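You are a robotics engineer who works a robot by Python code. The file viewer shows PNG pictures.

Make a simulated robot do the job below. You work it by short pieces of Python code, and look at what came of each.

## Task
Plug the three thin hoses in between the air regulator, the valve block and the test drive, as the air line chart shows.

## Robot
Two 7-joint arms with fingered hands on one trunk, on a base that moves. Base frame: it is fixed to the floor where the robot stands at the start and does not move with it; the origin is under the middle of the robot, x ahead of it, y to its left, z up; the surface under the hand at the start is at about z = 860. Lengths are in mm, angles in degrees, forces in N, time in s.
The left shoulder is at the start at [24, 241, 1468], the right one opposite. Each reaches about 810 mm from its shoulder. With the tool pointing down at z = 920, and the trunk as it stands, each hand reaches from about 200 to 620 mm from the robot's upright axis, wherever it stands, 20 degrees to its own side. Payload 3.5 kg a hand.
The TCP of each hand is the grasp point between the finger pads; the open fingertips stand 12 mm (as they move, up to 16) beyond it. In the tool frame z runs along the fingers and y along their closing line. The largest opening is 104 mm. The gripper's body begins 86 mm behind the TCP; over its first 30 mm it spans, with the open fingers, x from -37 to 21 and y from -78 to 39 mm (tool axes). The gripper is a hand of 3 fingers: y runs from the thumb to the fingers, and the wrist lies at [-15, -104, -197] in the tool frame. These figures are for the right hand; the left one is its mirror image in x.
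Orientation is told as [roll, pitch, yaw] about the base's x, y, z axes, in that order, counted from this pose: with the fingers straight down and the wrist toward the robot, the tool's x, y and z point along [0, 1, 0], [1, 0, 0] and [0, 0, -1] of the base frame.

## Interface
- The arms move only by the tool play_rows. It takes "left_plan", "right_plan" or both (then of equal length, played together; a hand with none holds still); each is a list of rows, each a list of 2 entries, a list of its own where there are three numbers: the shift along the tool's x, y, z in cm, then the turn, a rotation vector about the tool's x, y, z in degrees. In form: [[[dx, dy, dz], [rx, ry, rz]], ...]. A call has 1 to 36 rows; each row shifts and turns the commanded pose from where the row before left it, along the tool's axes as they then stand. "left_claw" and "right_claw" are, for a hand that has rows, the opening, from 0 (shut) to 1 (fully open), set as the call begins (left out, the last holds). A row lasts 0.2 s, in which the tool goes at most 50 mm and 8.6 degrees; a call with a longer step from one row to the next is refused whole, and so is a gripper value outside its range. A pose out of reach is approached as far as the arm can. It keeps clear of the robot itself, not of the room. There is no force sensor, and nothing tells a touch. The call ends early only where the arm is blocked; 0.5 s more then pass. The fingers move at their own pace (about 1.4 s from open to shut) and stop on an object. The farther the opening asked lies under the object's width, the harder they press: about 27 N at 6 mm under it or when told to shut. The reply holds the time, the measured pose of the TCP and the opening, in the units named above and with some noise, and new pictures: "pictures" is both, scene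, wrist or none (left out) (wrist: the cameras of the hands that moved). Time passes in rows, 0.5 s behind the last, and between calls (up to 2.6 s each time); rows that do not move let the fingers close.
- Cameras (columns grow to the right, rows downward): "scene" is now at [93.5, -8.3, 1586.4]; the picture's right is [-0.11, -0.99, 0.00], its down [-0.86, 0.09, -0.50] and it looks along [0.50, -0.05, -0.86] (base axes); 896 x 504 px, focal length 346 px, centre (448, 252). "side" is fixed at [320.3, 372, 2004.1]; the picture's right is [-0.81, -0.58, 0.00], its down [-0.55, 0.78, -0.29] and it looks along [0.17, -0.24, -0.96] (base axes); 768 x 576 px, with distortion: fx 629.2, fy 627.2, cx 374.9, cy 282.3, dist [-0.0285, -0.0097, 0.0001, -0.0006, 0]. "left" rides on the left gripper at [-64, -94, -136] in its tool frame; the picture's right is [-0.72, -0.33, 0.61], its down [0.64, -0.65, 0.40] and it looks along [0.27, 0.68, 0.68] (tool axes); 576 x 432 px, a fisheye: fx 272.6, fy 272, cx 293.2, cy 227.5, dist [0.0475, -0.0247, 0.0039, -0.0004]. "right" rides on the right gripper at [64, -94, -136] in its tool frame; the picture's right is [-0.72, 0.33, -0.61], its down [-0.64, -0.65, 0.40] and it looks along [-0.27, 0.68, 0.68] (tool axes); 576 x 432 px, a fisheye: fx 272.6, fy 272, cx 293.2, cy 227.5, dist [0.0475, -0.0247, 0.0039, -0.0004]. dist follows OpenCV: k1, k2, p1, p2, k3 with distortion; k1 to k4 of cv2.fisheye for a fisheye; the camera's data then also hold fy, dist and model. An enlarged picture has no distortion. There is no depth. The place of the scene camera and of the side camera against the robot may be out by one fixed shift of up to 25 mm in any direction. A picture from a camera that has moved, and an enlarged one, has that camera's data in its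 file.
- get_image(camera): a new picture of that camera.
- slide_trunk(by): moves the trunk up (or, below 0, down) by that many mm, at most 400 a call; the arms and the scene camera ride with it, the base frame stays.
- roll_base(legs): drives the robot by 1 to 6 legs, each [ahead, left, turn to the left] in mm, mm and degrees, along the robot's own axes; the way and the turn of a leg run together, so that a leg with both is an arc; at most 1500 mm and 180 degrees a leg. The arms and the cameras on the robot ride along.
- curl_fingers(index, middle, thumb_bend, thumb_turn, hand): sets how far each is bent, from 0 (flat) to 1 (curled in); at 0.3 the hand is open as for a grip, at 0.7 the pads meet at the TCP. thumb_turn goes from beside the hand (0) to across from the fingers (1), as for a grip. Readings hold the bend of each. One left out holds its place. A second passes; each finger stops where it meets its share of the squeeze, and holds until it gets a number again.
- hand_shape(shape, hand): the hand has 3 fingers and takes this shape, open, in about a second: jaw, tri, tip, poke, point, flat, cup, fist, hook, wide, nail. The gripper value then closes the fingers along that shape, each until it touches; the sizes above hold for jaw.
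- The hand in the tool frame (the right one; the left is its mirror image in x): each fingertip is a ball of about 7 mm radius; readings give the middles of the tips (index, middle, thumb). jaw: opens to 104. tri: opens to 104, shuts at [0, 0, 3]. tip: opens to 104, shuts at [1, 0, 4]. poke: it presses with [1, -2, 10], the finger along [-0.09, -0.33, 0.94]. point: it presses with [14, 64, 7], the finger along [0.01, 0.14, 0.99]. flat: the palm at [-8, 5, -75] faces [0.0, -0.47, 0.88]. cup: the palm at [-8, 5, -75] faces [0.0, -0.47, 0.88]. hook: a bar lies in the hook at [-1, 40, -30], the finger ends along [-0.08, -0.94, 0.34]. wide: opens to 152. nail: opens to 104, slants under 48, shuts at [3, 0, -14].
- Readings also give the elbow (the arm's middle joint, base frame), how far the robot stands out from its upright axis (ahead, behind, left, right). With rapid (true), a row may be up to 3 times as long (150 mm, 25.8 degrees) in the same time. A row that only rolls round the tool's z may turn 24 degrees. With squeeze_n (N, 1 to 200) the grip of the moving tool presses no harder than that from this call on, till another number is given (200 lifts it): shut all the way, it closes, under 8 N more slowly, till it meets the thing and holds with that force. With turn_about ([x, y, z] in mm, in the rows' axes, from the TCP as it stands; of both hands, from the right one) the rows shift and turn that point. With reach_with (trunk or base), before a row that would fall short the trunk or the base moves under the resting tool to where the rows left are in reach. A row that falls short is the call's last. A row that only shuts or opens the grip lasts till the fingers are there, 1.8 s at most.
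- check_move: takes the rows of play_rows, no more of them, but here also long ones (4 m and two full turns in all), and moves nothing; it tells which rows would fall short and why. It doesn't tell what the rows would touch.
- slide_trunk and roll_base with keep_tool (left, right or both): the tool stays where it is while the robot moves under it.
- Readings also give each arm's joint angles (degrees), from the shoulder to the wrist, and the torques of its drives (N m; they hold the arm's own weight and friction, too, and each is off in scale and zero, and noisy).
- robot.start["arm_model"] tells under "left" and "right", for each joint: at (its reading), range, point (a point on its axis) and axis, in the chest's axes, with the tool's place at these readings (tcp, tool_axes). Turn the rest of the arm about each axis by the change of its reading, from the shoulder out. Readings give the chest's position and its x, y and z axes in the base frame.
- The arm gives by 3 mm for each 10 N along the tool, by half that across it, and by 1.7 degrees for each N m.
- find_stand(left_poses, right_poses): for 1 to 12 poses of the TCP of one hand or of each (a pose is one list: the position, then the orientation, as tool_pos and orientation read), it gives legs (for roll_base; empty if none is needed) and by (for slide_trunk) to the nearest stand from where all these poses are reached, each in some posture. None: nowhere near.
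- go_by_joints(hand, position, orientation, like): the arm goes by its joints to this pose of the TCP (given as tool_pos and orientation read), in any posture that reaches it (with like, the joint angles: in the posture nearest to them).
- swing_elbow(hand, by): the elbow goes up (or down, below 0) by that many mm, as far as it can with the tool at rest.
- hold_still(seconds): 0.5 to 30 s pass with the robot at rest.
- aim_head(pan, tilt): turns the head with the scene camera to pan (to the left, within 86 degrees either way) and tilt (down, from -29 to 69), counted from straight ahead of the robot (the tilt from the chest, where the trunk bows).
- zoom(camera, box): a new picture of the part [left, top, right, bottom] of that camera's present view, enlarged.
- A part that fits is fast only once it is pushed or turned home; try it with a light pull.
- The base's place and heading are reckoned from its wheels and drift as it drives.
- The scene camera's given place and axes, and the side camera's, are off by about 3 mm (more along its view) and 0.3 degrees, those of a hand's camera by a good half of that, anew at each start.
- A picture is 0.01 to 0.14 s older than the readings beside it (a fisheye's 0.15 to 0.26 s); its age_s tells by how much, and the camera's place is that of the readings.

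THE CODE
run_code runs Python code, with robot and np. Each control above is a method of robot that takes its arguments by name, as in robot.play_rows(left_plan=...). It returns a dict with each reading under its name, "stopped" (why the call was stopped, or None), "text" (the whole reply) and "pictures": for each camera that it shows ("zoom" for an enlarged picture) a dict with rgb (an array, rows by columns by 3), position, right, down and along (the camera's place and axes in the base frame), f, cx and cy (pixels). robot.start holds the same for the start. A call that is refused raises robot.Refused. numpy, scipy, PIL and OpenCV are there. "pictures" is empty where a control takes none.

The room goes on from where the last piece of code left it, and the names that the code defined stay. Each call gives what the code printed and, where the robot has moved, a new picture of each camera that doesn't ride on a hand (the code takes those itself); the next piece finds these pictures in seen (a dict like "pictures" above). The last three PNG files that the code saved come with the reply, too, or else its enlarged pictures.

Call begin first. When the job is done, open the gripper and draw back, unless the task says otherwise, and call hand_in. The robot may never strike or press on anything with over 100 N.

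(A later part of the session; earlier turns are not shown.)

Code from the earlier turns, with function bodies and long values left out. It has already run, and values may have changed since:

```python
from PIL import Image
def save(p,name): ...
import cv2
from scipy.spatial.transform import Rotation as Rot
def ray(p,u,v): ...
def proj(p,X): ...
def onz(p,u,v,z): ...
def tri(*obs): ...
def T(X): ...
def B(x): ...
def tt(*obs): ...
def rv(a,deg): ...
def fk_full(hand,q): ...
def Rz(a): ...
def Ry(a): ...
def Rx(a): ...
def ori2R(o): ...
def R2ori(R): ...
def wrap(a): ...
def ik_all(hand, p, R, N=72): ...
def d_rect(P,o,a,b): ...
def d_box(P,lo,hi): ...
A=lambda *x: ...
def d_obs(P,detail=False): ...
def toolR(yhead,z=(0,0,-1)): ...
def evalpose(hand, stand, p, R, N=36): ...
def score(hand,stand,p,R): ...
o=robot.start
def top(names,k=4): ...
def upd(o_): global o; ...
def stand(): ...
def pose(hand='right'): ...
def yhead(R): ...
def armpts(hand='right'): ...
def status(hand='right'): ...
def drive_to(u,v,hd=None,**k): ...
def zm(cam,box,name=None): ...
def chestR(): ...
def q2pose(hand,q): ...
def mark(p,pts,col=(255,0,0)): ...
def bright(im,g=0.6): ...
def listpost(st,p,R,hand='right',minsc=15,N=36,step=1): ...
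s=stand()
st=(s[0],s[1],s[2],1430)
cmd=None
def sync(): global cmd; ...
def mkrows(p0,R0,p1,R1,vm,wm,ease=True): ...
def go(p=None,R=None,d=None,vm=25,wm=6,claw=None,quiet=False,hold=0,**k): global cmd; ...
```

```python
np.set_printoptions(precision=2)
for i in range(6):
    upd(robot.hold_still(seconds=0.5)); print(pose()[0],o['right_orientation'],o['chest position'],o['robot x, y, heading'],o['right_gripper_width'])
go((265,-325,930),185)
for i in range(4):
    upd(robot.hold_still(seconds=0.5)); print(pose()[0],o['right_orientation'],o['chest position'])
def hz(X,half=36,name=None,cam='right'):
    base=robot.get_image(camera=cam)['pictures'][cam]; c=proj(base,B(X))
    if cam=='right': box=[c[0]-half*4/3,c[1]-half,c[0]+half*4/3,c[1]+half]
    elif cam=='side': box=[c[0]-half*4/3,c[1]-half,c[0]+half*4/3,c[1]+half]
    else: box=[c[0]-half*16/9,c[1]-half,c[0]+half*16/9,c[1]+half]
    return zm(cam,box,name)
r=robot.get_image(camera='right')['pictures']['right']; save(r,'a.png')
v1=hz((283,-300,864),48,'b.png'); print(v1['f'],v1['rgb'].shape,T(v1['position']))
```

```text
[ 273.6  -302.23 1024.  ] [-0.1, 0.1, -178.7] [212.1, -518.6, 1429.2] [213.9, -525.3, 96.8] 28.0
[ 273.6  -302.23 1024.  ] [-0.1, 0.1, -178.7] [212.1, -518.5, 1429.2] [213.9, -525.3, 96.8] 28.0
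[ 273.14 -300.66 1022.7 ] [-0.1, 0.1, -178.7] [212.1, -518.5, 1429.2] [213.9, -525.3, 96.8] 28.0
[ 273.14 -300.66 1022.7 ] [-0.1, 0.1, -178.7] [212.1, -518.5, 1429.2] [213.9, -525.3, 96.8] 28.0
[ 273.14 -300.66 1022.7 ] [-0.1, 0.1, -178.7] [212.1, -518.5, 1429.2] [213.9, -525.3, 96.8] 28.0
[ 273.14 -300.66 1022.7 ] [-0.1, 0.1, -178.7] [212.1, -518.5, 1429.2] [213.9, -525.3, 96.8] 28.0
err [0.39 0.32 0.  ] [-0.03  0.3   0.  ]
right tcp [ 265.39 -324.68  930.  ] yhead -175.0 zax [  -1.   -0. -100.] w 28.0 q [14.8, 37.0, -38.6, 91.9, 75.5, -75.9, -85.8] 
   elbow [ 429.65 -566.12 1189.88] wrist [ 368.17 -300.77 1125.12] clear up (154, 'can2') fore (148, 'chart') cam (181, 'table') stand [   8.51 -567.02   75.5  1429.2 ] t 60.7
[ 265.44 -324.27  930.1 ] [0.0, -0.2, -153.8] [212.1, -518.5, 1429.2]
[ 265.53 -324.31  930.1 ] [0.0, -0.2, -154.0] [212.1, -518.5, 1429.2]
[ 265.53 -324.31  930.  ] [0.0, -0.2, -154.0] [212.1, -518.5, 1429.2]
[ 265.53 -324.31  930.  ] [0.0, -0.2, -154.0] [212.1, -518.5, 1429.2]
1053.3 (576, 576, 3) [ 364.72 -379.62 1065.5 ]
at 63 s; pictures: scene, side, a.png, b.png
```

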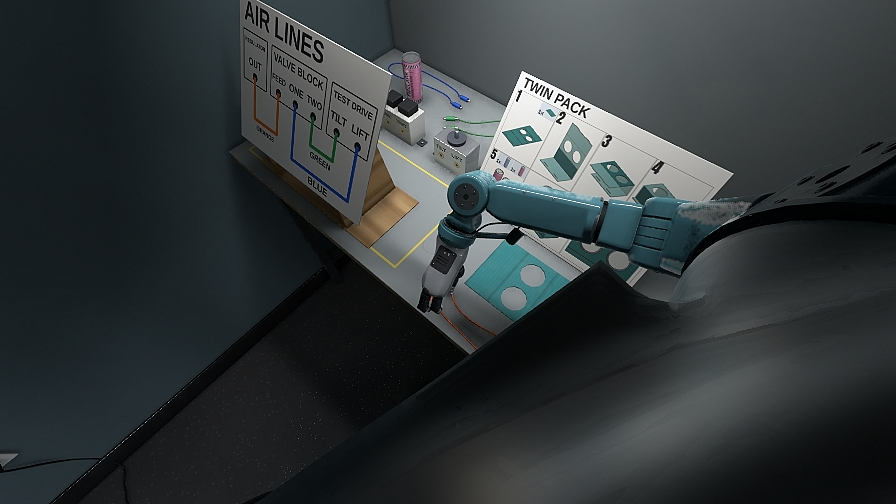

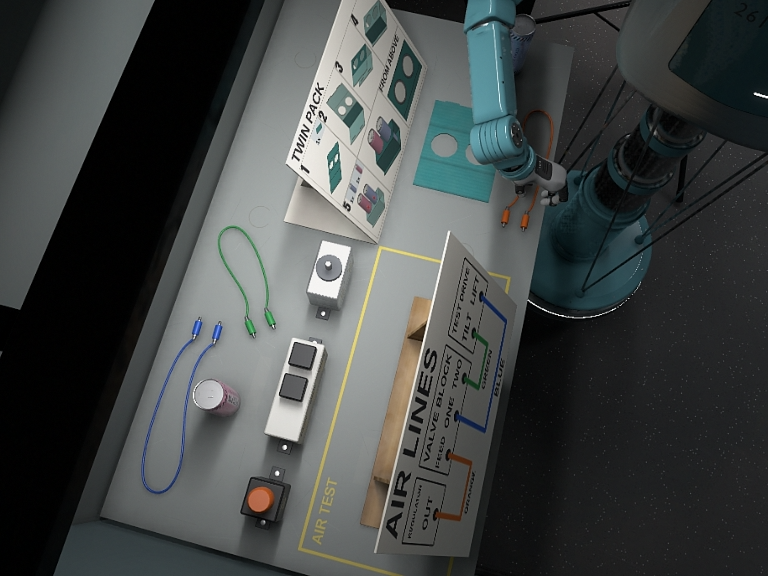

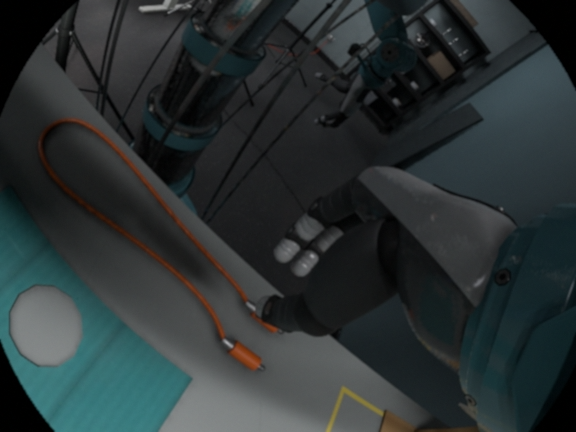

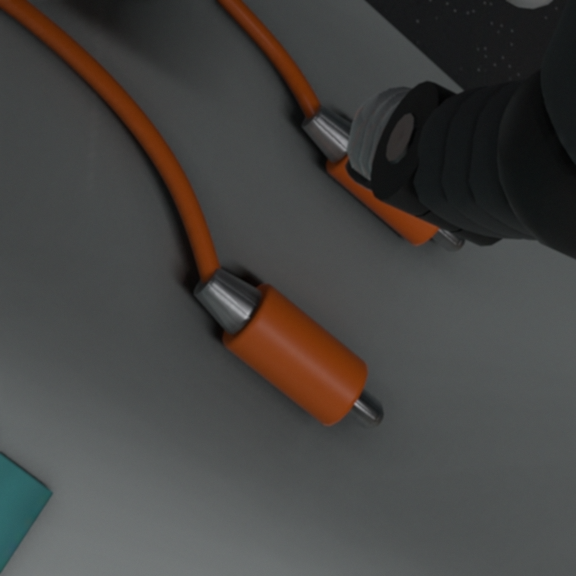

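```python
from scipy.optimize import least_squares
from scipy.spatial import ConvexHull
# camera mount in tool frame from the picture data
_R=ori2R(o['right_orientation']); _p=A(*o['right_tool_pos'])
CR=_R.T@np.array([v1['right'],v1['down'],v1['along']]).T; print(CR.T, _R.T@(v1['position']-_p))
CRs=[CR]
for pic,oo in ((robot.start['pictures']['right'],robot.start),):
    _R=ori2R(oo['right_orientation']); CRs.append(_R.T@np.array([pic['right'],pic['down'],pic['along']]).T); print(CRs[-1].T,_R.T@(pic['position']-oo['right_tool_pos']))
CR=Rot.from_matrix(np.mean(CRs,0)).as_matrix()
CP=A(64,-94,-136)
def toT(p):
    q=dict(p); 
    for k in ('position','right','down','along'): q[k]=T(p[k])
    return q
def withpose(p,pp,R):
    q=dict(p); Rc=R@CR; q['position']=pp+R@CP; q['right'],q['down'],q['along']=Rc[:,0],Rc[:,1],Rc[:,2]; return q
FISH={k:robot.start['pictures']['right'][k] for k in ('f','fy','cx','cy','dist','model')}
def hview(X,half=40):
    c=proj(withpose(FISH,*cmd),X)
    z=zm('right',[c[0]-half,c[1]-half,c[0]+half,c[1]+half])
    v=withpose(z,*cmd); v['meas']=toT(z); v['cmd']=cmd; v['read']=pose(); return v
def projN(p,X):
    d=X-p['position']; z=d@p['along']; return np.stack([p['cx']+p['f']*(d@p['right'])/z,p['cy']+p['f']*(d@p['down'])/z],-1)
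def colness(im,col):
    im=np.asarray(im).astype(np.float32); R_,G_,B_=im[...,0],im[...,1],im[...,2]
    return {'o':R_-0.5*(B_+G_),'g':G_-0.5*(R_+B_),'b':B_-0.5*(R_+G_)}[col]
def contour(v,col,X,th=14,win=4):
    D=cv2.GaussianBlur(colness(v['rgb'],col),(0,0),0.8); M=cv2.dilate(D,np.ones((2*win+1,2*win+1),np.uint8))
    m=((D>0.5*M)&(M>th*1.5)|(cv2.erode((D>th).astype(np.uint8),np.ones((2*win+1,2*win+1),np.uint8))>0)).astype(np.uint8)
    dist=np.linalg.norm(X-v['position']); k=max(3,int(v['f']/dist*4.8))|1
    core=cv2.morphologyEx(m,cv2.MORPH_OPEN,cv2.getStructuringElement(cv2.MORPH_ELLIPSE,(k,k)))
    n,lab,stt,cen=cv2.connectedComponentsWithStats(core); c=projN(v,X)
    if n<2: return None
    i=1+np.argmin(np.linalg.norm(cen[1:]-c,axis=1))
    mm=m&cv2.dilate((lab==i).astype(np.uint8),np.ones((k//2|1,k//2|1),np.uint8))
    cs,_=cv2.findContours(mm,cv2.RETR_EXTERNAL,cv2.CHAIN_APPROX_NONE); return max(cs,key=len)[:,0].astype(float)
def axdir(yaw,pit): return A(np.cos(np.radians(yaw))*np.cos(np.radians(pit)),np.sin(np.radians(yaw))*np.cos(np.radians(pit)),np.sin(np.radians(pit)))
def cylpts(c,a,r,L,e=0.8):
    b=np.cross(a,[0.1,0.05,1]); b/=np.linalg.norm(b); d=np.cross(a,b); t=np.linspace(0,2*np.pi,60,endpoint=False)
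    ring=np.cos(t)[:,None]*b+np.sin(t)[:,None]*d
    return np.concatenate([c+s*a*(L/2-dl)+ring*(r-dr) for s in (-1,1) for dl,dr in ((0,e),(e,0))])
def hulldist(v,c,a,r,L,pts):
    H=ConvexHull(projN(v,cylpts(c,a,r,L))); return (pts@H.equations[:,:2].T+H.equations[:,2]).max(1)+0.5
def drawcyl(v,c,a,r,L,pts=None,g=0.7):
    im=bright(v['rgb'],g).copy(); P=projN(v,cylpts(c,a,r,L)); H=ConvexHull(P)
    if pts is not None:
        for p in pts.astype(int): im[p[1],p[0]]=(255,255,0)
    cv2.polylines(im,[np.round(P[H.vertices]*16).astype(np.int32)],True,(255,0,255),1,cv2.LINE_AA,4)
    for s in (L/2+10,-L/2-10):
        q=projN(v,c+a*s); cv2.drawMarker(im,(int(round(q[0])),int(round(q[1]))),(0,255,255),cv2.MARKER_CROSS,9,1)
    return im
RS,LS=6.6,28.
def fitcyl(vs,cons,c0,yaw0,pit0=0,free='xyzY',r=None,L=None):
    x0=dict(x=c0[0],y=c0[1],z=c0[2],Y=yaw0,P=pit0,r=r or RS,L=L or LS)
    def un(x): d=dict(x0); d.update(zip(free,x)); return d
    def res(x):
        d=un(x); return np.concatenate([hulldist(v,A(d['x'],d['y'],d['z']),axdir(d['Y'],d['P']),d['r'],d['L'],c[::2]) for v,c in zip(vs,cons)])
    x=np.array([x0[k] for k in free],float)
    for fs,loss in ((10,'soft_l1'),(2,'cauchy'),(0.8,'cauchy')):
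        x=least_squares(res,x,loss=loss,f_scale=fs,diff_step=None,x_scale=1.0).x
    d=un(x); e=res(x); d['med']=np.median(np.abs(e)); d['c']=A(d['x'],d['y'],d['z']); d['a']=axdir(d['Y'],d['P']); return d
def show(ims,name='a.png',cols=2):
    h=max(i.shape[0] for i in ims); w=max(i.shape[1] for i in ims); ims=[np.pad(i,((0,h-i.shape[0]),(0,w-i.shape[1]),(0,0))) for i in ims]
    cols=min(cols,len(ims))
    while len(ims)%cols: ims.append(np.zeros_like(ims[0]))
    Image.fromarray(np.vstack([np.hstack(ims[i:i+cols]) for i in range(0,len(ims),cols)]).astype(np.uint8)).save(name)
def pf(d): print({k:round(float(v),2) for k,v in d.items() if k not in 'ca'})
X2=A(263.5,-300,864); views=[]
for p in [(263,-255,900),(200,-300,900),(235,-240,950),(300,-245,900)]:
    e=go(p,185,quiet=True,hold=2); print(e); views.append(hview(X2))
cons=[contour(v,'o',X2) for v in views]
d=fitcyl(views,cons,X2,95,0,'xyzYPrL'); pf(d)
d2=fitcyl([dict(v['meas']) for v in views],cons,X2,95,0,'xyzYPrL'); pf(d2)
show([drawcyl(v,d['c'],d['a'],d['r'],d['L'],c) for v,c in zip(views,cons)])
```

```text
[[-0.72  0.33 -0.61]
 [-0.64 -0.65  0.4 ]
 [-0.27  0.68  0.68]] [  63.25  -93.85 -135.83]
[[-0.72  0.33 -0.62]
 [-0.64 -0.65  0.4 ]
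 [-0.27  0.68  0.68]] [  63.83  -95.17 -134.46]
[-0.8   0.04 -3.5 ]
[-0.89  1.05  0.5 ]
[ 0.65  1.19 -1.  ]
[-0.58 -0.11 -0.1 ]
{'x': 259.8, 'y': -294.01, 'z': 862.26, 'Y': 89.76, 'P': 0.96, 'r': 6.43, 'L': 26.74, 'med': 0.75}
{'x': 258.38, 'y': -292.9, 'z': 859.64, 'Y': 89.51, 'P': 0.81, 'r': 6.48, 'L': 26.78, 'med': 2.45}
at 69 s; pictures: scene, side, a.png
```

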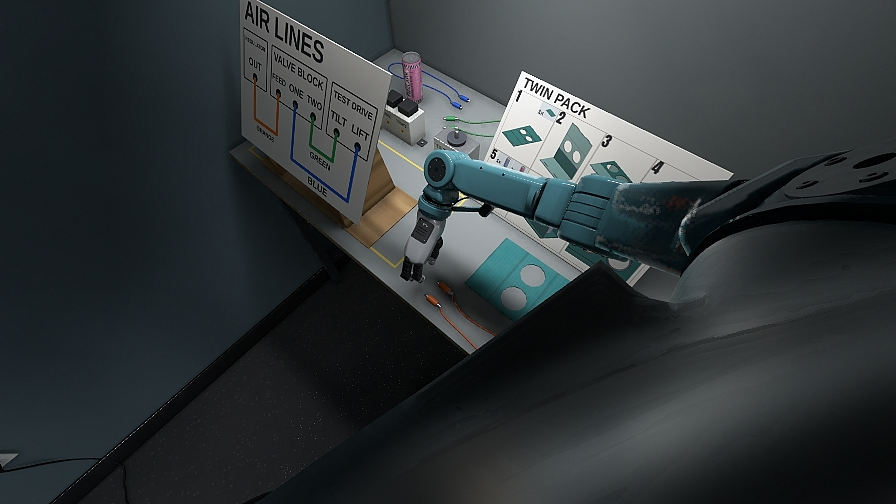

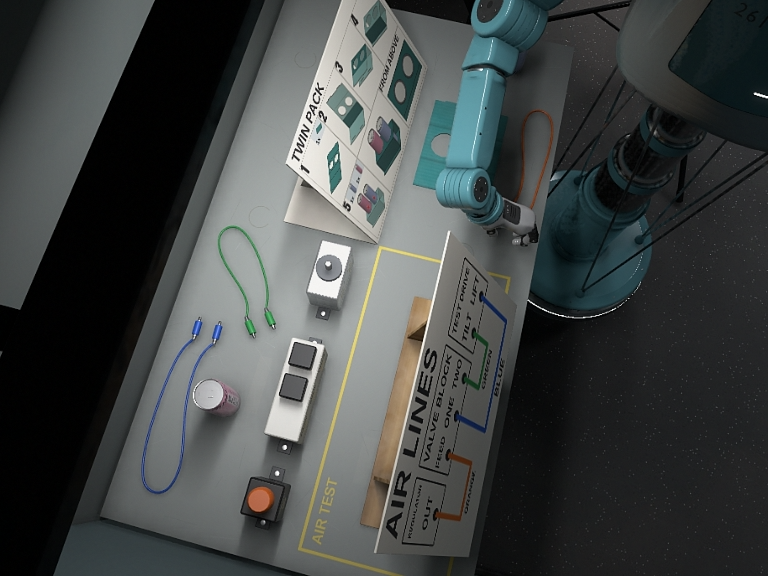

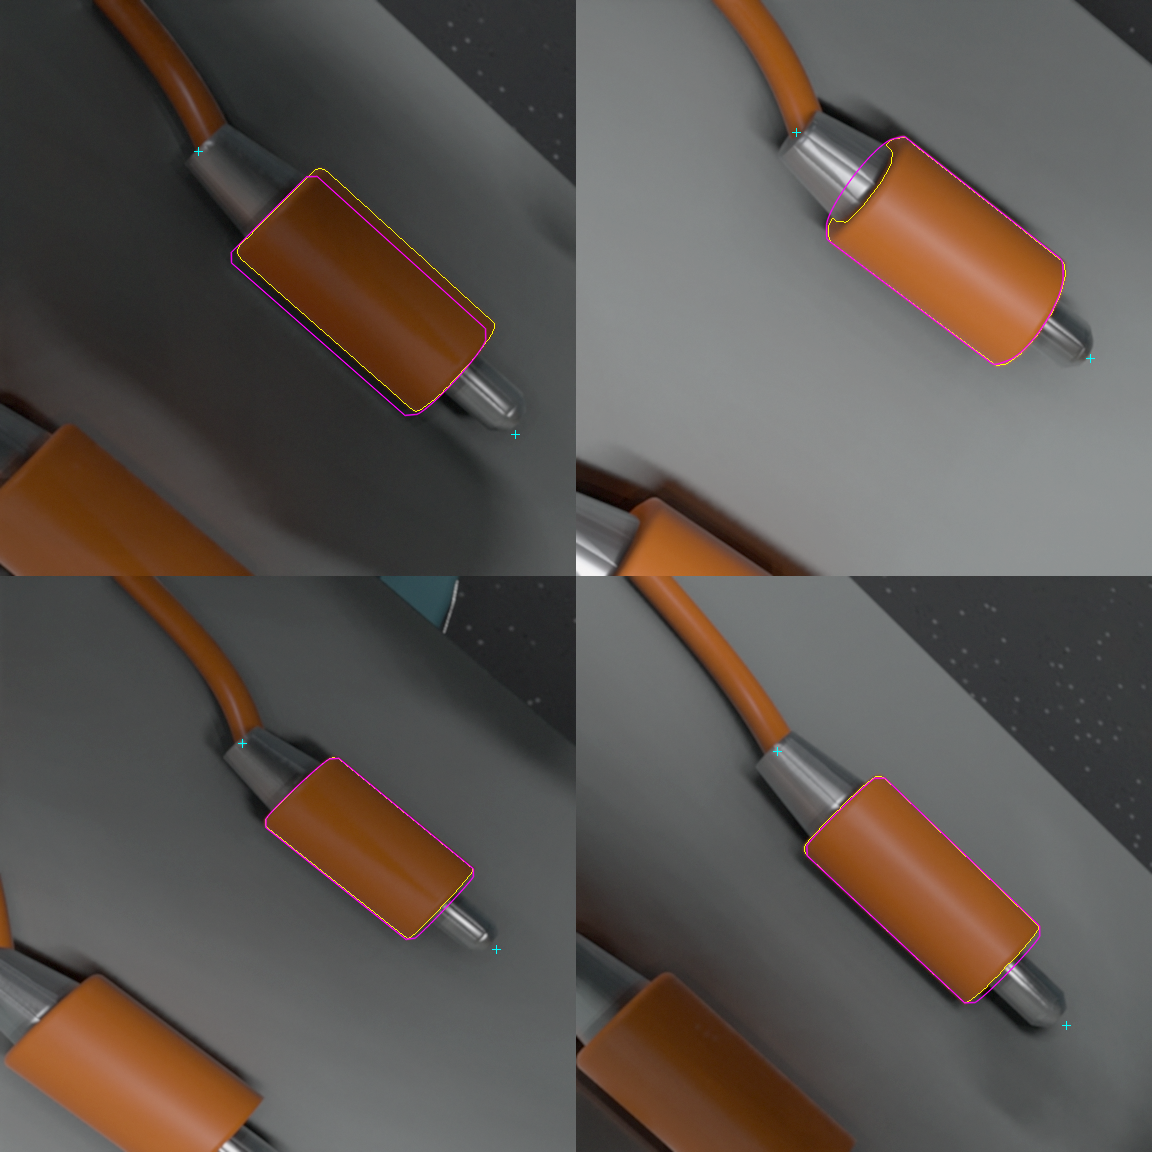

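```python
def campose(v):
    m=v['meas']; R=Rot.from_matrix(np.array([m['right'],m['down'],m['along']]).T).as_matrix()@CR.T; return m['position']-R@CP,R
def rerr(R,R0): return np.degrees(Rot.from_matrix(R@R0.T).as_rotvec())
for v in views:
    pc,Rc=campose(v); print('cam-cmd',pc-v['cmd'][0],rerr(Rc,v['cmd'][1]),'read-cmd',v['read'][0]-v['cmd'][0],rerr(v['read'][1],v['cmd'][1]))
print()
X2=d['c']; tests=[]
for dd in [(0,0,0),(0,0,0),(0,0,0),(0,0,5),(0,0,-5),(5,0,0),(-5,0,0),(0,5,0),(0,-5,0),(0,0,0),(0,0,1),(0,0,-1)]:
    go(d=dd,quiet=True,hold=2); v=hview(X2); tests.append(v); pc,Rc=campose(v)
    c=contour(v,'o',X2); f1=fitcyl([v],[c],X2,90,1,'xy',6.43,26.74); f2=fitcyl([v['meas']],[c],X2,90,1,'xy',6.43,26.74)
    print(dd,'cam-cmd',pc-v['cmd'][0],rerr(Rc,v['cmd'][1]),'read-cmd',v['read'][0]-v['cmd'][0],'| fit cmd',f1['c'][:2],'fit meas',f2['c'][:2],o['chest position'][2])
```

```text
cam-cmd [-0.43  1.09 -2.16] [-0.14  0.27 -0.27] read-cmd [-0.8   0.04 -3.5 ] [-0.13  0.29 -0.2 ]
cam-cmd [-0.84  0.92 -0.25] [-0.09  0.19 -0.27] read-cmd [-0.89  1.05  0.5 ] [-0.02  0.2  -0.2 ]
cam-cmd [ 0.27  1.71 -1.13] [-0.03  0.29 -0.32] read-cmd [ 0.65  1.19 -1.  ] [-0.02  0.2  -0.3 ]
cam-cmd [-0.93  0.85 -2.84] [-0.05  0.35 -0.28] read-cmd [-0.58 -0.11 -0.1 ] [-0.03  0.3  -0.3 ]

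(0, 0, 0) cam-cmd [-0.89  0.7  -2.91] [-0.09  0.28 -0.28] read-cmd [-0.56 -0.33 -0.2 ] | fit cmd [ 259.63 -293.91] fit meas [ 260.44 -292.98] 1429.2
(0, 0, 0) cam-cmd [-0.89  0.7  -2.91] [-0.09  0.28 -0.28] read-cmd [-0.53 -0.24 -0.2 ] | fit cmd [ 259.65 -293.95] fit meas [ 260.44 -293.  ] 1429.2
(0, 0, 0) cam-cmd [-0.89  0.7  -2.91] [-0.09  0.28 -0.28] read-cmd [-0.53 -0.24 -0.2 ] | fit cmd [ 259.7  -293.96] fit meas [ 260.5  -293.02] 1429.2
(0, 0, 5) cam-cmd [ 0.09  0.22 -1.51] [-0.1   0.23 -0.17] read-cmd [-0.43  1.12 -0.4 ] | fit cmd [ 259.22 -294.59] fit meas [ 259.98 -294.27] 1429.2
(0, 0, -5) cam-cmd [-1.05  0.51 -2.48] [-0.12  0.19 -0.31] read-cmd [-0.02  1.07 -1.5 ] | fit cmd [ 258.82 -294.38] fit meas [ 259.18 -293.63] 1429.2
(5, 0, 0) cam-cmd [-1.25  0.87 -1.59] [-0.14  0.26 -0.19] read-cmd [-1.17  0.21 -0.5 ] | fit cmd [ 259.17 -294.2 ] fit meas [ 258.67 -293.21] 1429.2
(-5, 0, 0) cam-cmd [-0.84  1.34 -2.27] [-0.18  0.29 -0.19] read-cmd [ 0.19  0.23 -2.6 ] | fit cmd [ 257.79 -294.95] fit meas [ 258.14 -293.49] 1429.2
(0, 5, 0) cam-cmd [-0.33  0.69 -2.02] [-0.05  0.25 -0.2 ] read-cmd [-1.35  0.35 -2.2 ] | fit cmd [ 258.62 -294.69] fit meas [ 259.4  -293.75] 1429.2
(0, -5, 0) cam-cmd [-0.08  0.61 -1.13] [-0.1   0.33 -0.26] read-cmd [ 0.31  1.37 -2.9 ] | fit cmd [ 258.23 -293.89] fit meas [ 258.39 -293.12] 1429.2
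(0, 0, 0) cam-cmd [-0.11  0.62 -1.  ] [-0.09  0.34 -0.25] read-cmd [ 0.31  1.37 -2.8 ] | fit cmd [ 258.4  -294.43] fit meas [ 258.41 -293.66] 1429.2
(0, 0, 1) cam-cmd [ 0.11  0.79 -1.22] [-0.04  0.29 -0.25] read-cmd [-0.11  0.57 -1.8 ] | fit cmd [ 258.79 -294.58] fit meas [ 259.27 -293.6 ] 1429.2
(0, 0, -1) cam-cmd [-0.63  0.89 -0.78] [-0.11  0.25 -0.28] read-cmd [ 0.11 -0.27 -0.9 ] | fit cmd [ 258.18 -294.22] fit meas [ 257.54 -293.17] 1429.2
at 77 s; pictures: scene, side, 100_zoom.png, 102_zoom.png, 104_zoom.png
```

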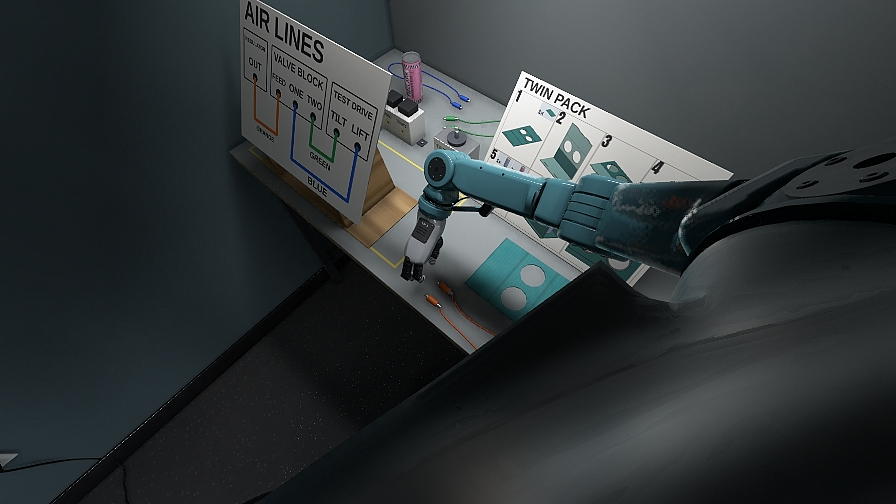

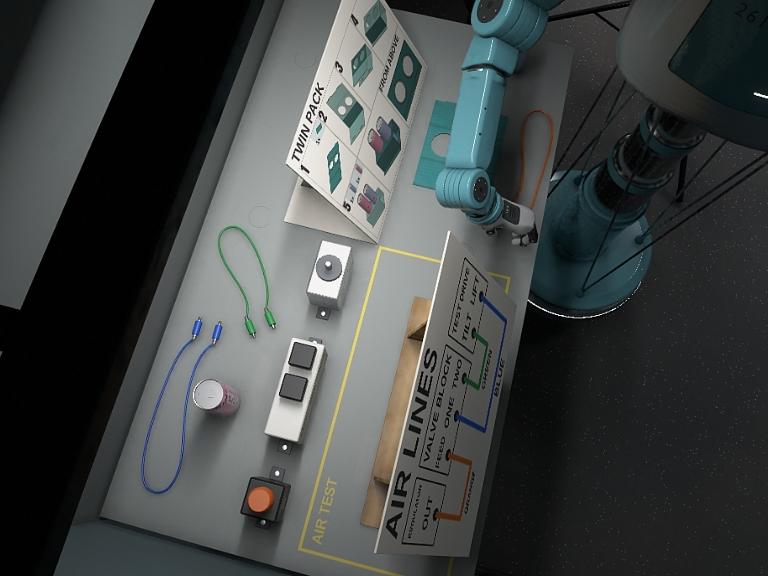

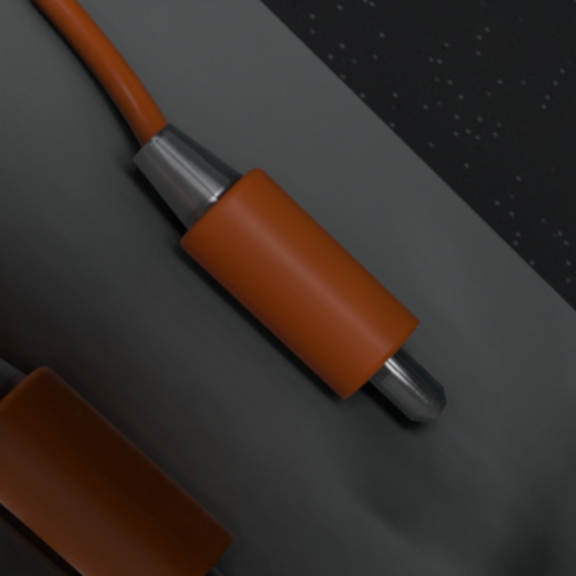

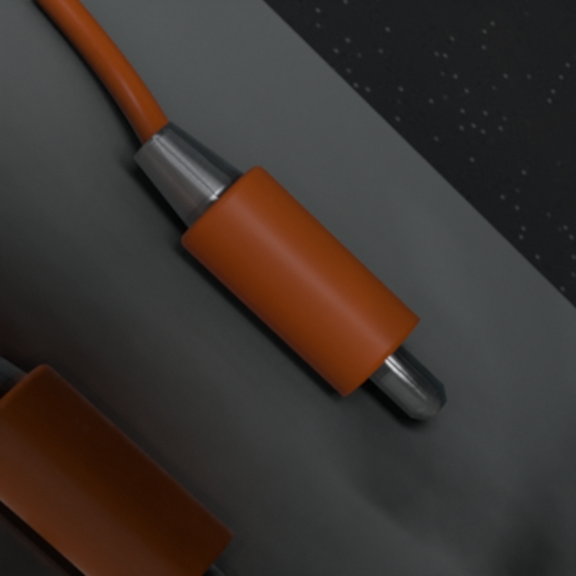

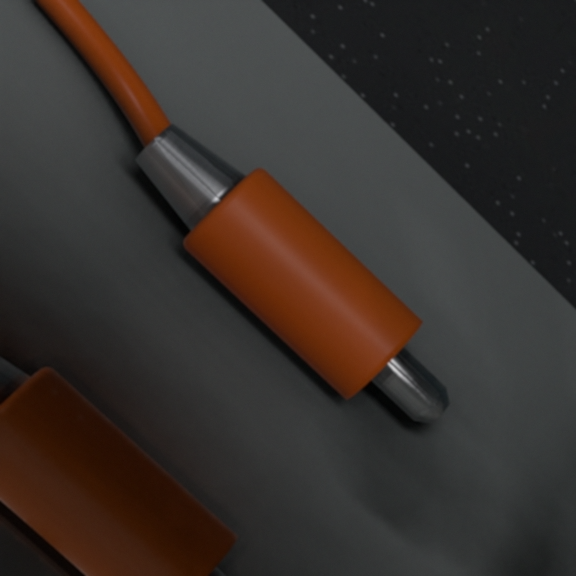

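```python
I3=np.eye(3)
def tview(Xt=(0,0,4),half=60):
    c=proj(withpose(FISH,np.zeros(3),I3),A(*Xt)); z=zm('right',[c[0]-half,c[1]-half,c[0]+half,c[1]+half]); return withpose(z,np.zeros(3),I3)
def drawball(im,v,c,r=7,col=(255,0,255)):
    d=c-v['position']; D=np.linalg.norm(d); d/=D; b=np.cross(d,[1,0,0.]); b/=np.linalg.norm(b); e=np.cross(d,b); t=np.linspace(0,2*np.pi,48)
    P=projN(v,c+r*(np.cos(t)[:,None]*b+np.sin(t)[:,None]*e)); cv2.polylines(im,[np.round(P*16).astype(np.int32)],True,col,1,cv2.LINE_AA,4)
go((380,-240,930),185,quiet=True)
ims=[]
for cl in (0.45,0.14):
    go(claw=cl,hold=5,quiet=True); F=[]
    for k in range(6):
        go(d=(0,0,2*(-1)**k),quiet=True); F.append(o['right_fingertips'])
    F=np.array(F); print(F.mean(0),F.std(0).mean(),o['right_gripper_width'])
    v=tview(half=60 if cl>0.3 else 40); im=bright(v['rgb'],0.55).copy()
    for c in F.mean(0): drawball(im,v,c)
    ims.append(im)
show(ims)
```

```text
[[  5.9  30.7   3.6]
 [-11.3  31.4   4.3]
 [ -0.1 -30.6   3. ]] 1.087093378278799e-15 45.7
[[  6.8  13.9   3.8]
 [-10.5  14.2   3.6]
 [  0.  -15.1   2.7]] 2.9605947323337506e-16 13.6
at 89 s; pictures: scene, side, a.png
```

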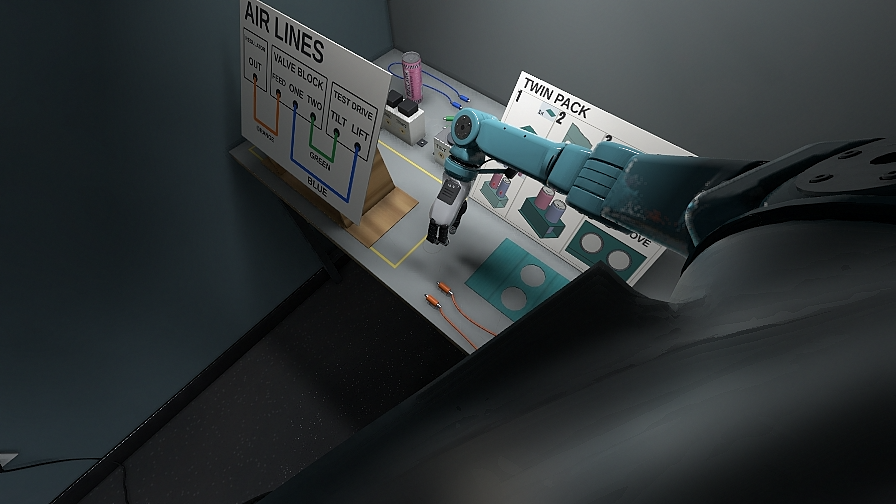

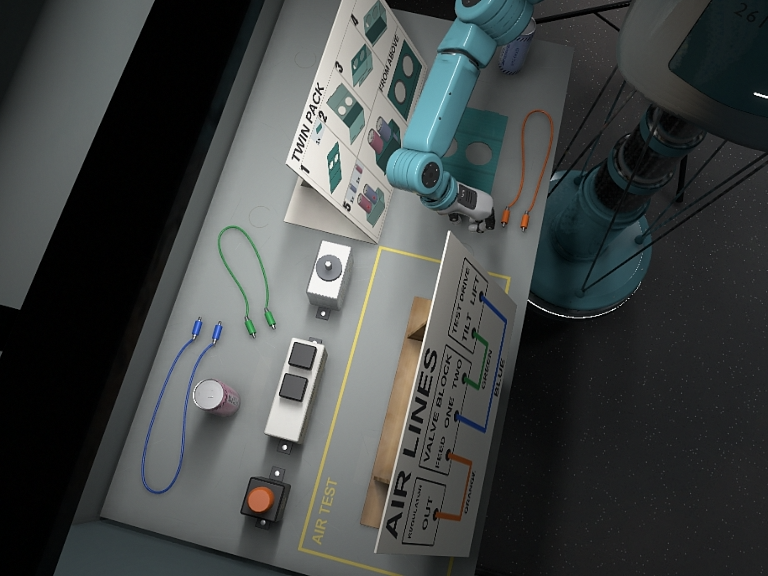

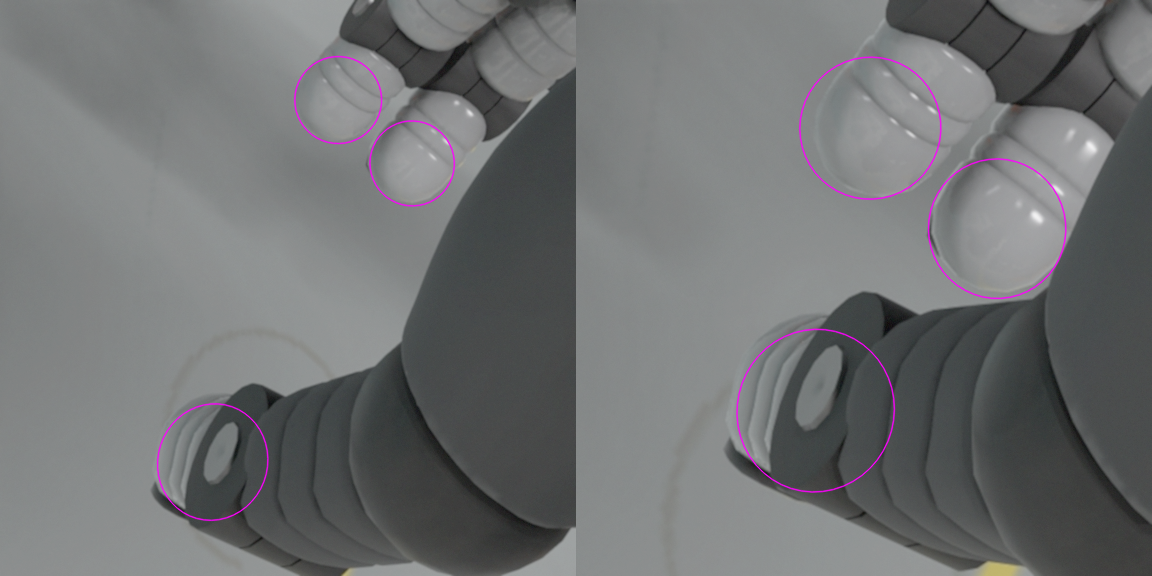

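```python
RS,LS=6.45,26.8
def grasp_pose(c,yaw,xoff=-5.3):
    R=toolR(yaw+90); p=A(*c)-R@A(xoff,-0.3,0); return p,R
gp,gR=grasp_pose((259.2,-294.3,862.3),89.8)
go(claw=0.27,hold=3,quiet=True)
go((gp[0],gp[1],915),gR,quiet=True)
go((gp[0],gp[1],885),gR,vm=12,hold=1)
ims=[]
v=hview(A(259.2,-294.3,862.3),50); ims.append(drawcyl(v,A(259.2,-294.3,862.3),axdir(89.8,0),RS,LS))
for z in (874,871,869,868):
    e=go((gp[0],gp[1],z),vm=5,quiet=True,hold=1); print(z,e,o['right_joint torques'],o['right_fingertips'])
v=hview(A(259.2,-294.3,862.3),45); ims.append(drawcyl(v,A(259.2,-294.3,862.3),axdir(89.8,0),RS,LS))
show(ims)
zz=hz(A(259.2,-294.3,868),22,'b.png','scene')
```

```text
err [-2.15  0.62  0.9 ] [-0.4  0.4  0. ]
right tcp [ 256.73 -298.98  885.9 ] yhead 179.8 zax [  -1.   -1. -100.] w 25.1 q [17.3, 30.0, -39.8, 78.1, 73.5, -70.9, -89.3] 
   elbow [ 402.23 -543.04 1176.2 ] wrist [ 362.59 -282.81 1080.83] clear up (146, 'can2') fore (131, 'chart') cam (137, 'table') stand [   8.47 -567.12   75.5  1429.8 ] t 93.7
874 [-1.91  0.95 -0.2 ] [7.87, 2.55, 3.14, 4.04, 0.53, -0.03, 0.1] [[5.7, 21.2, 4.8], [-10.9, 20.9, 4.3], [-1.1, -22.8, 2.9]]
871 [-2.3   1.32  1.7 ] [6.92, 3.21, 2.51, 3.38, 0.25, 0.23, -0.01] [[5.7, 22.0, 4.4], [-10.9, 20.9, 4.3], [-1.1, -22.8, 2.9]]
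869 [-0.79  2.45  2.3 ] [6.57, 0.64, 1.17, 2.94, 0.65, 0.14, -0.06] [[6.0, 18.0, 3.1], [-10.6, 19.1, 3.3], [1.3, -20.3, 2.6]]
868 [-3.65  2.81  3.5 ] [6.1, 5.34, 1.79, 0.23, -1.19, 0.2, -0.19] [[6.7, 24.3, 4.2], [-11.4, 21.7, 4.1], [0.4, -22.7, 3.4]]
at 97 s; pictures: scene, side, a.png, b.png
```

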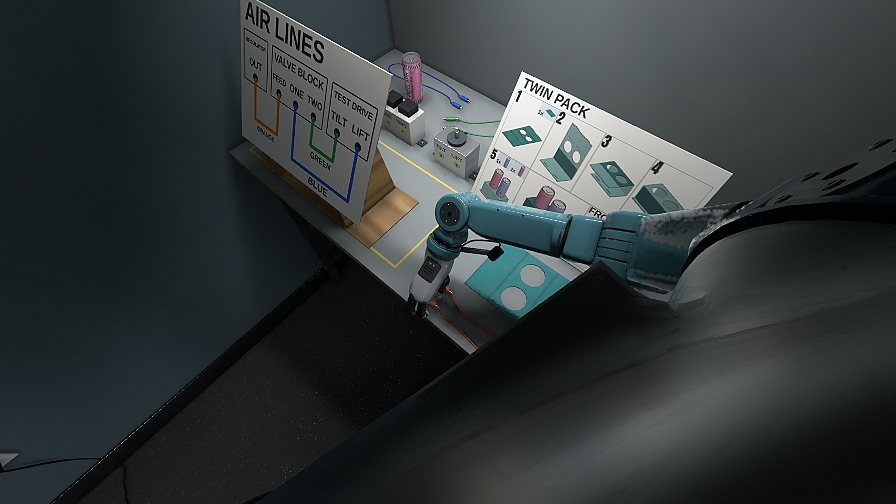

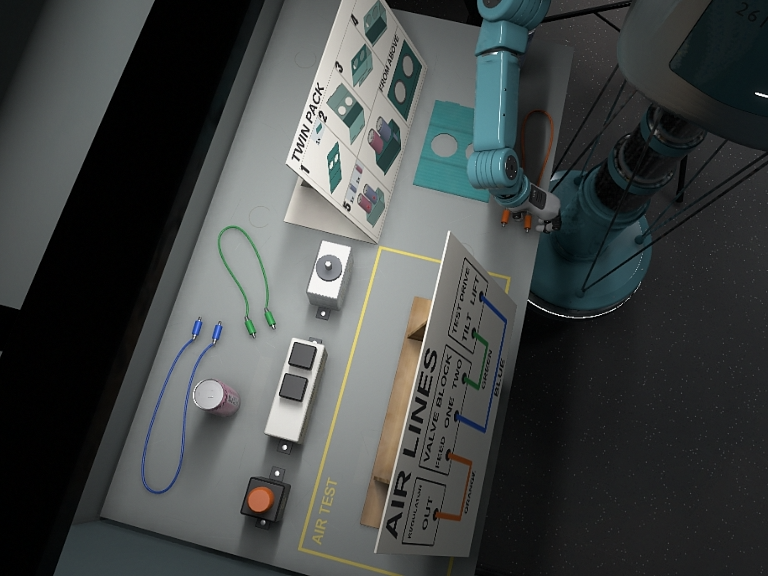

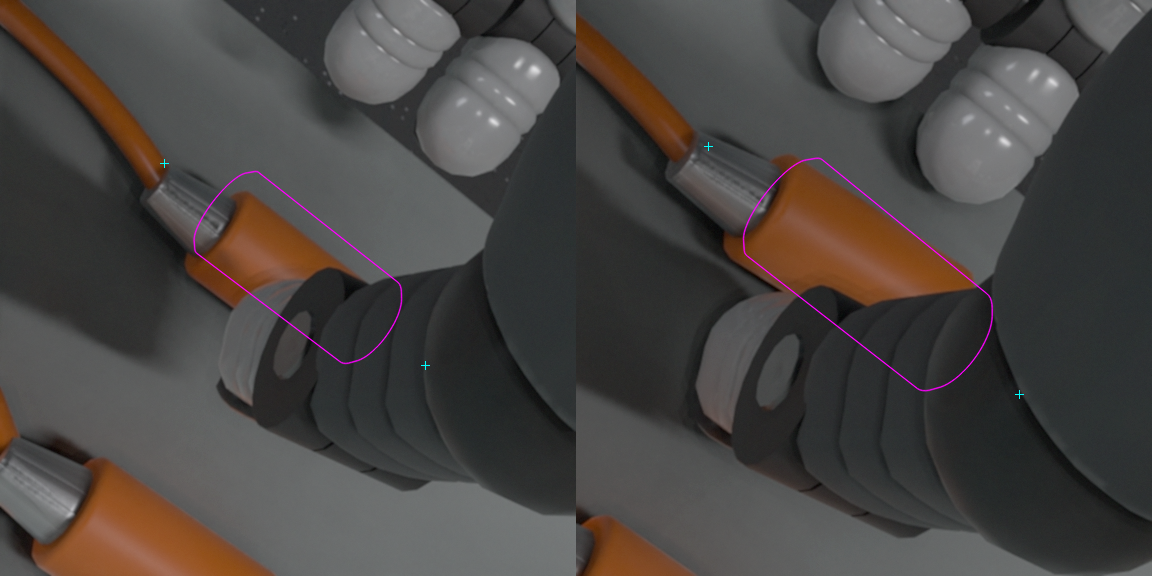

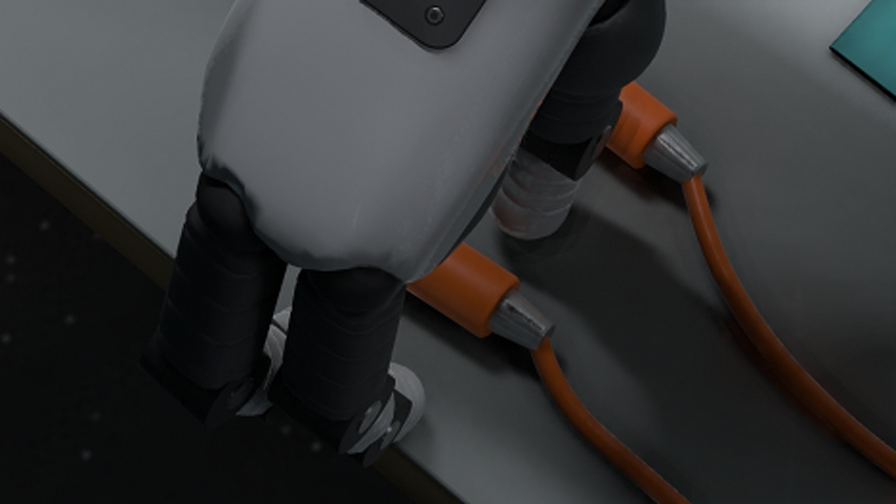

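```python
print(go(d=(0,0,10),vm=5,quiet=True,hold=1)); print(go(d=(0,0,35),vm=15,quiet=True,hold=1))
X1=A(303,-298,866.5); X2=A(263.5,-295.6,866.5); Xm=(X1+X2)/2
cal=[]
def rot_tilt(yh,ax=0,ay=0): return toolR(yh)@Rx(ax)@Ry(ay)
plan=[(185,0,0,(-35,0,45)),(185,0,0,(-20,-50,45)),(200,0,0,(-40,10,70)),(150,0,0,(-45,0,45)),(120,0,0,(-45,-10,45)),(120,-20,0,(-45,0,50)),(90,0,0,(-50,-10,45)),(90,0,15,(-50,0,50)),(60,0,0,(-50,0,45)),(40,0,0,(-45,10,45)),(60,15,-10,(-50,10,60)),(130,15,-10,(-50,10,60))]
s=stand()
for yh,ax,ay,off in plan:
    R=rot_tilt(yh,ax,ay); p=Xm+toolR(yh)@A(off[0],-off[1],-off[2]); print(yh,p,score('right',s,p,R)[0])
```

```text
[-0.02  0.86 -1.  ]
[-0.66  0.58 -1.6 ]
185 [ 280.2  -261.93  911.5 ] 77.00565512878222
185 [ 231.7  -281.23  911.5 ] 95.0311060627337
200 [ 278.97 -255.79  936.5 ] 42.9023663980463
150 [ 305.75 -257.83  911.5 ] 138.61901756439698
120 [ 317.22 -265.64  911.5 ] 147.5471144189372
120 [ 322.22 -274.3   916.5 ] 142.44357158663567
90 [ 333.25 -286.8   911.5 ] 118.64366520471884
90 [ 333.25 -296.8   916.5 ] 131.10765332366736
60 [ 326.55 -321.8   911.5 ] 91.19722307850296
40 [ 304.51 -337.7   911.5 ] 51.890991001757115
60 [ 321.55 -330.46  926.5 ] 100.26329720711556
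130 [ 327.98 -272.32  926.5 ] 131.13631008576363
at 100 s; pictures: scene, side
```

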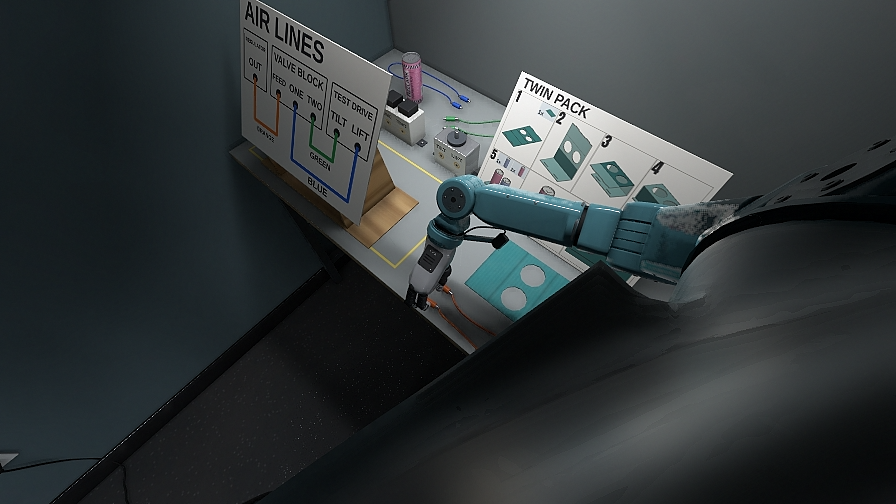

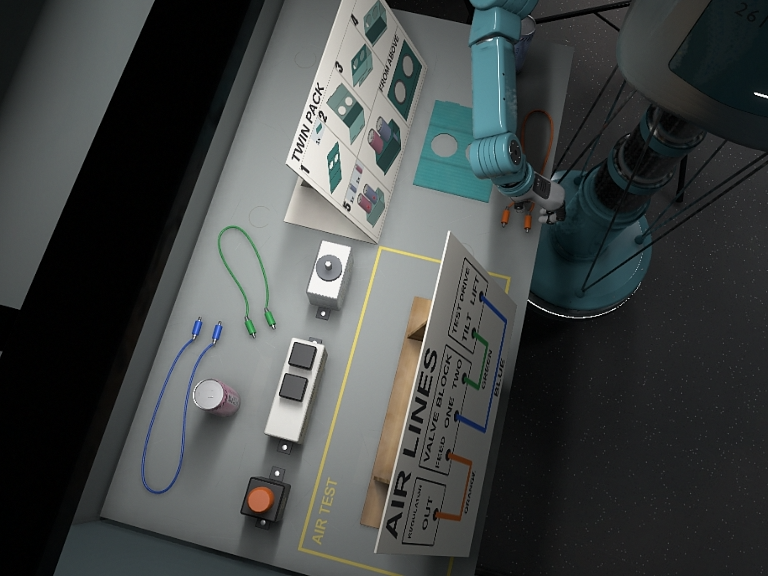

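```python
def fused(v):
    pc,Rc=campose(v); pr,Rr=v['read']; return (pc+pr)/2,Rot.from_matrix((Rc+Rr)/2).as_matrix()
for yh,ax,ay,off in plan:
    R=rot_tilt(yh,ax,ay); p=Xm+toolR(yh)@A(off[0],-off[1],-off[2]); e=go(p,R,quiet=True,hold=2); v=hview(Xm,62); cal.append(v)
    print(yh,e,campose(v)[0]-p,o['right_joint angles'])
status()
ims=[]
for v in cal:
    v['c1']=contour(v,'o',X1); v['c2']=contour(v,'o',X2); im=bright(v['rgb'],0.7).copy()
    for c in (v['c1'],v['c2']):
        for p in c.astype(int): im[p[1],p[0]]=(255,255,0)
    ims.append(cv2.resize(im,(384,384),interpolation=cv2.INTER_AREA))
show(ims,cols=4)
```

```text
185 [-1.57  1.21  0.  ] [-1.6   0.8  -0.19] [26.0, 28.1, -40.3, 70.9, 76.0, -78.0, -94.8]
185 [-2.51  1.9  -0.3 ] [-1.18  1.27 -0.5 ] [21.7, 27.3, -42.4, 80.1, 72.0, -75.3, -86.7]
200 [-0.9   1.62  0.4 ] [-0.15  2.67 -0.25] [32.5, 26.6, -44.1, 68.6, 77.3, -87.6, -103.8]
150 [ 0.34 -0.18  0.3 ] [-0.19  0.6  -0.62] [13.1, 33.6, -30.4, 83.5, 69.6, -60.1, -65.4]
120 [-0.34  0.63 -0.8 ] [-0.01 -0.16 -0.59] [0.1, 32.7, -22.1, 95.6, 48.3, -49.1, -30.8]
120 [ 0.24 -0.08 -0.7 ] [ 0.33 -1.17 -0.75] [-9.7, 36.1, -17.5, 91.3, 88.1, -29.3, -69.0]
90 [ 0.5  -0.46 -2.3 ] [-1.06  1.28 -1.76] [-13.4, 16.0, -5.3, 105.0, 18.6, -52.2, -7.0]
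90 [ 0.16  1.52 -0.5 ] [ 0.3   0.99 -1.54] [-13.2, 22.8, -2.6, 100.9, 43.3, -50.9, -11.8]
60 [-1.09  1.17  0.2 ] [-0.64  0.44 -0.79] [-21.4, 5.2, -5.7, 112.0, -13.5, -55.7, 27.7]
40 [-0.19  0.3  -0.3 ] [-1.56  1.19 -0.67] [-21.8, 3.8, -14.8, 112.2, -32.4, -66.8, 57.0]
60 [-1.81 -0.17 -1.1 ] [-0.47  0.16 -2.51] [-8.0, 16.6, -19.4, 111.2, -7.6, -84.7, 34.1]
130 [-1.25 -0.18 -1.2 ] [-0.65 -0.52 -1.55] [8.9, 36.4, -34.7, 101.2, 34.2, -62.6, -24.4]
right tcp [ 326.73 -272.5   925.3 ] yhead 129.6 zax [ 30.  -8. -95.] w 28.1 q [8.9, 36.4, -34.7, 101.2, 34.2, -62.6, -24.4] 
   elbow [ 422.91 -589.99 1183.73] wrist [ 345.35 -324.11 1142.77] clear up (142, 'can2') fore (148, 'can2') cam (183, 'table') stand [   8.47 -567.12   75.5  1430.8 ] t 121.2
at 121 s; pictures: scene, side, a.png
```

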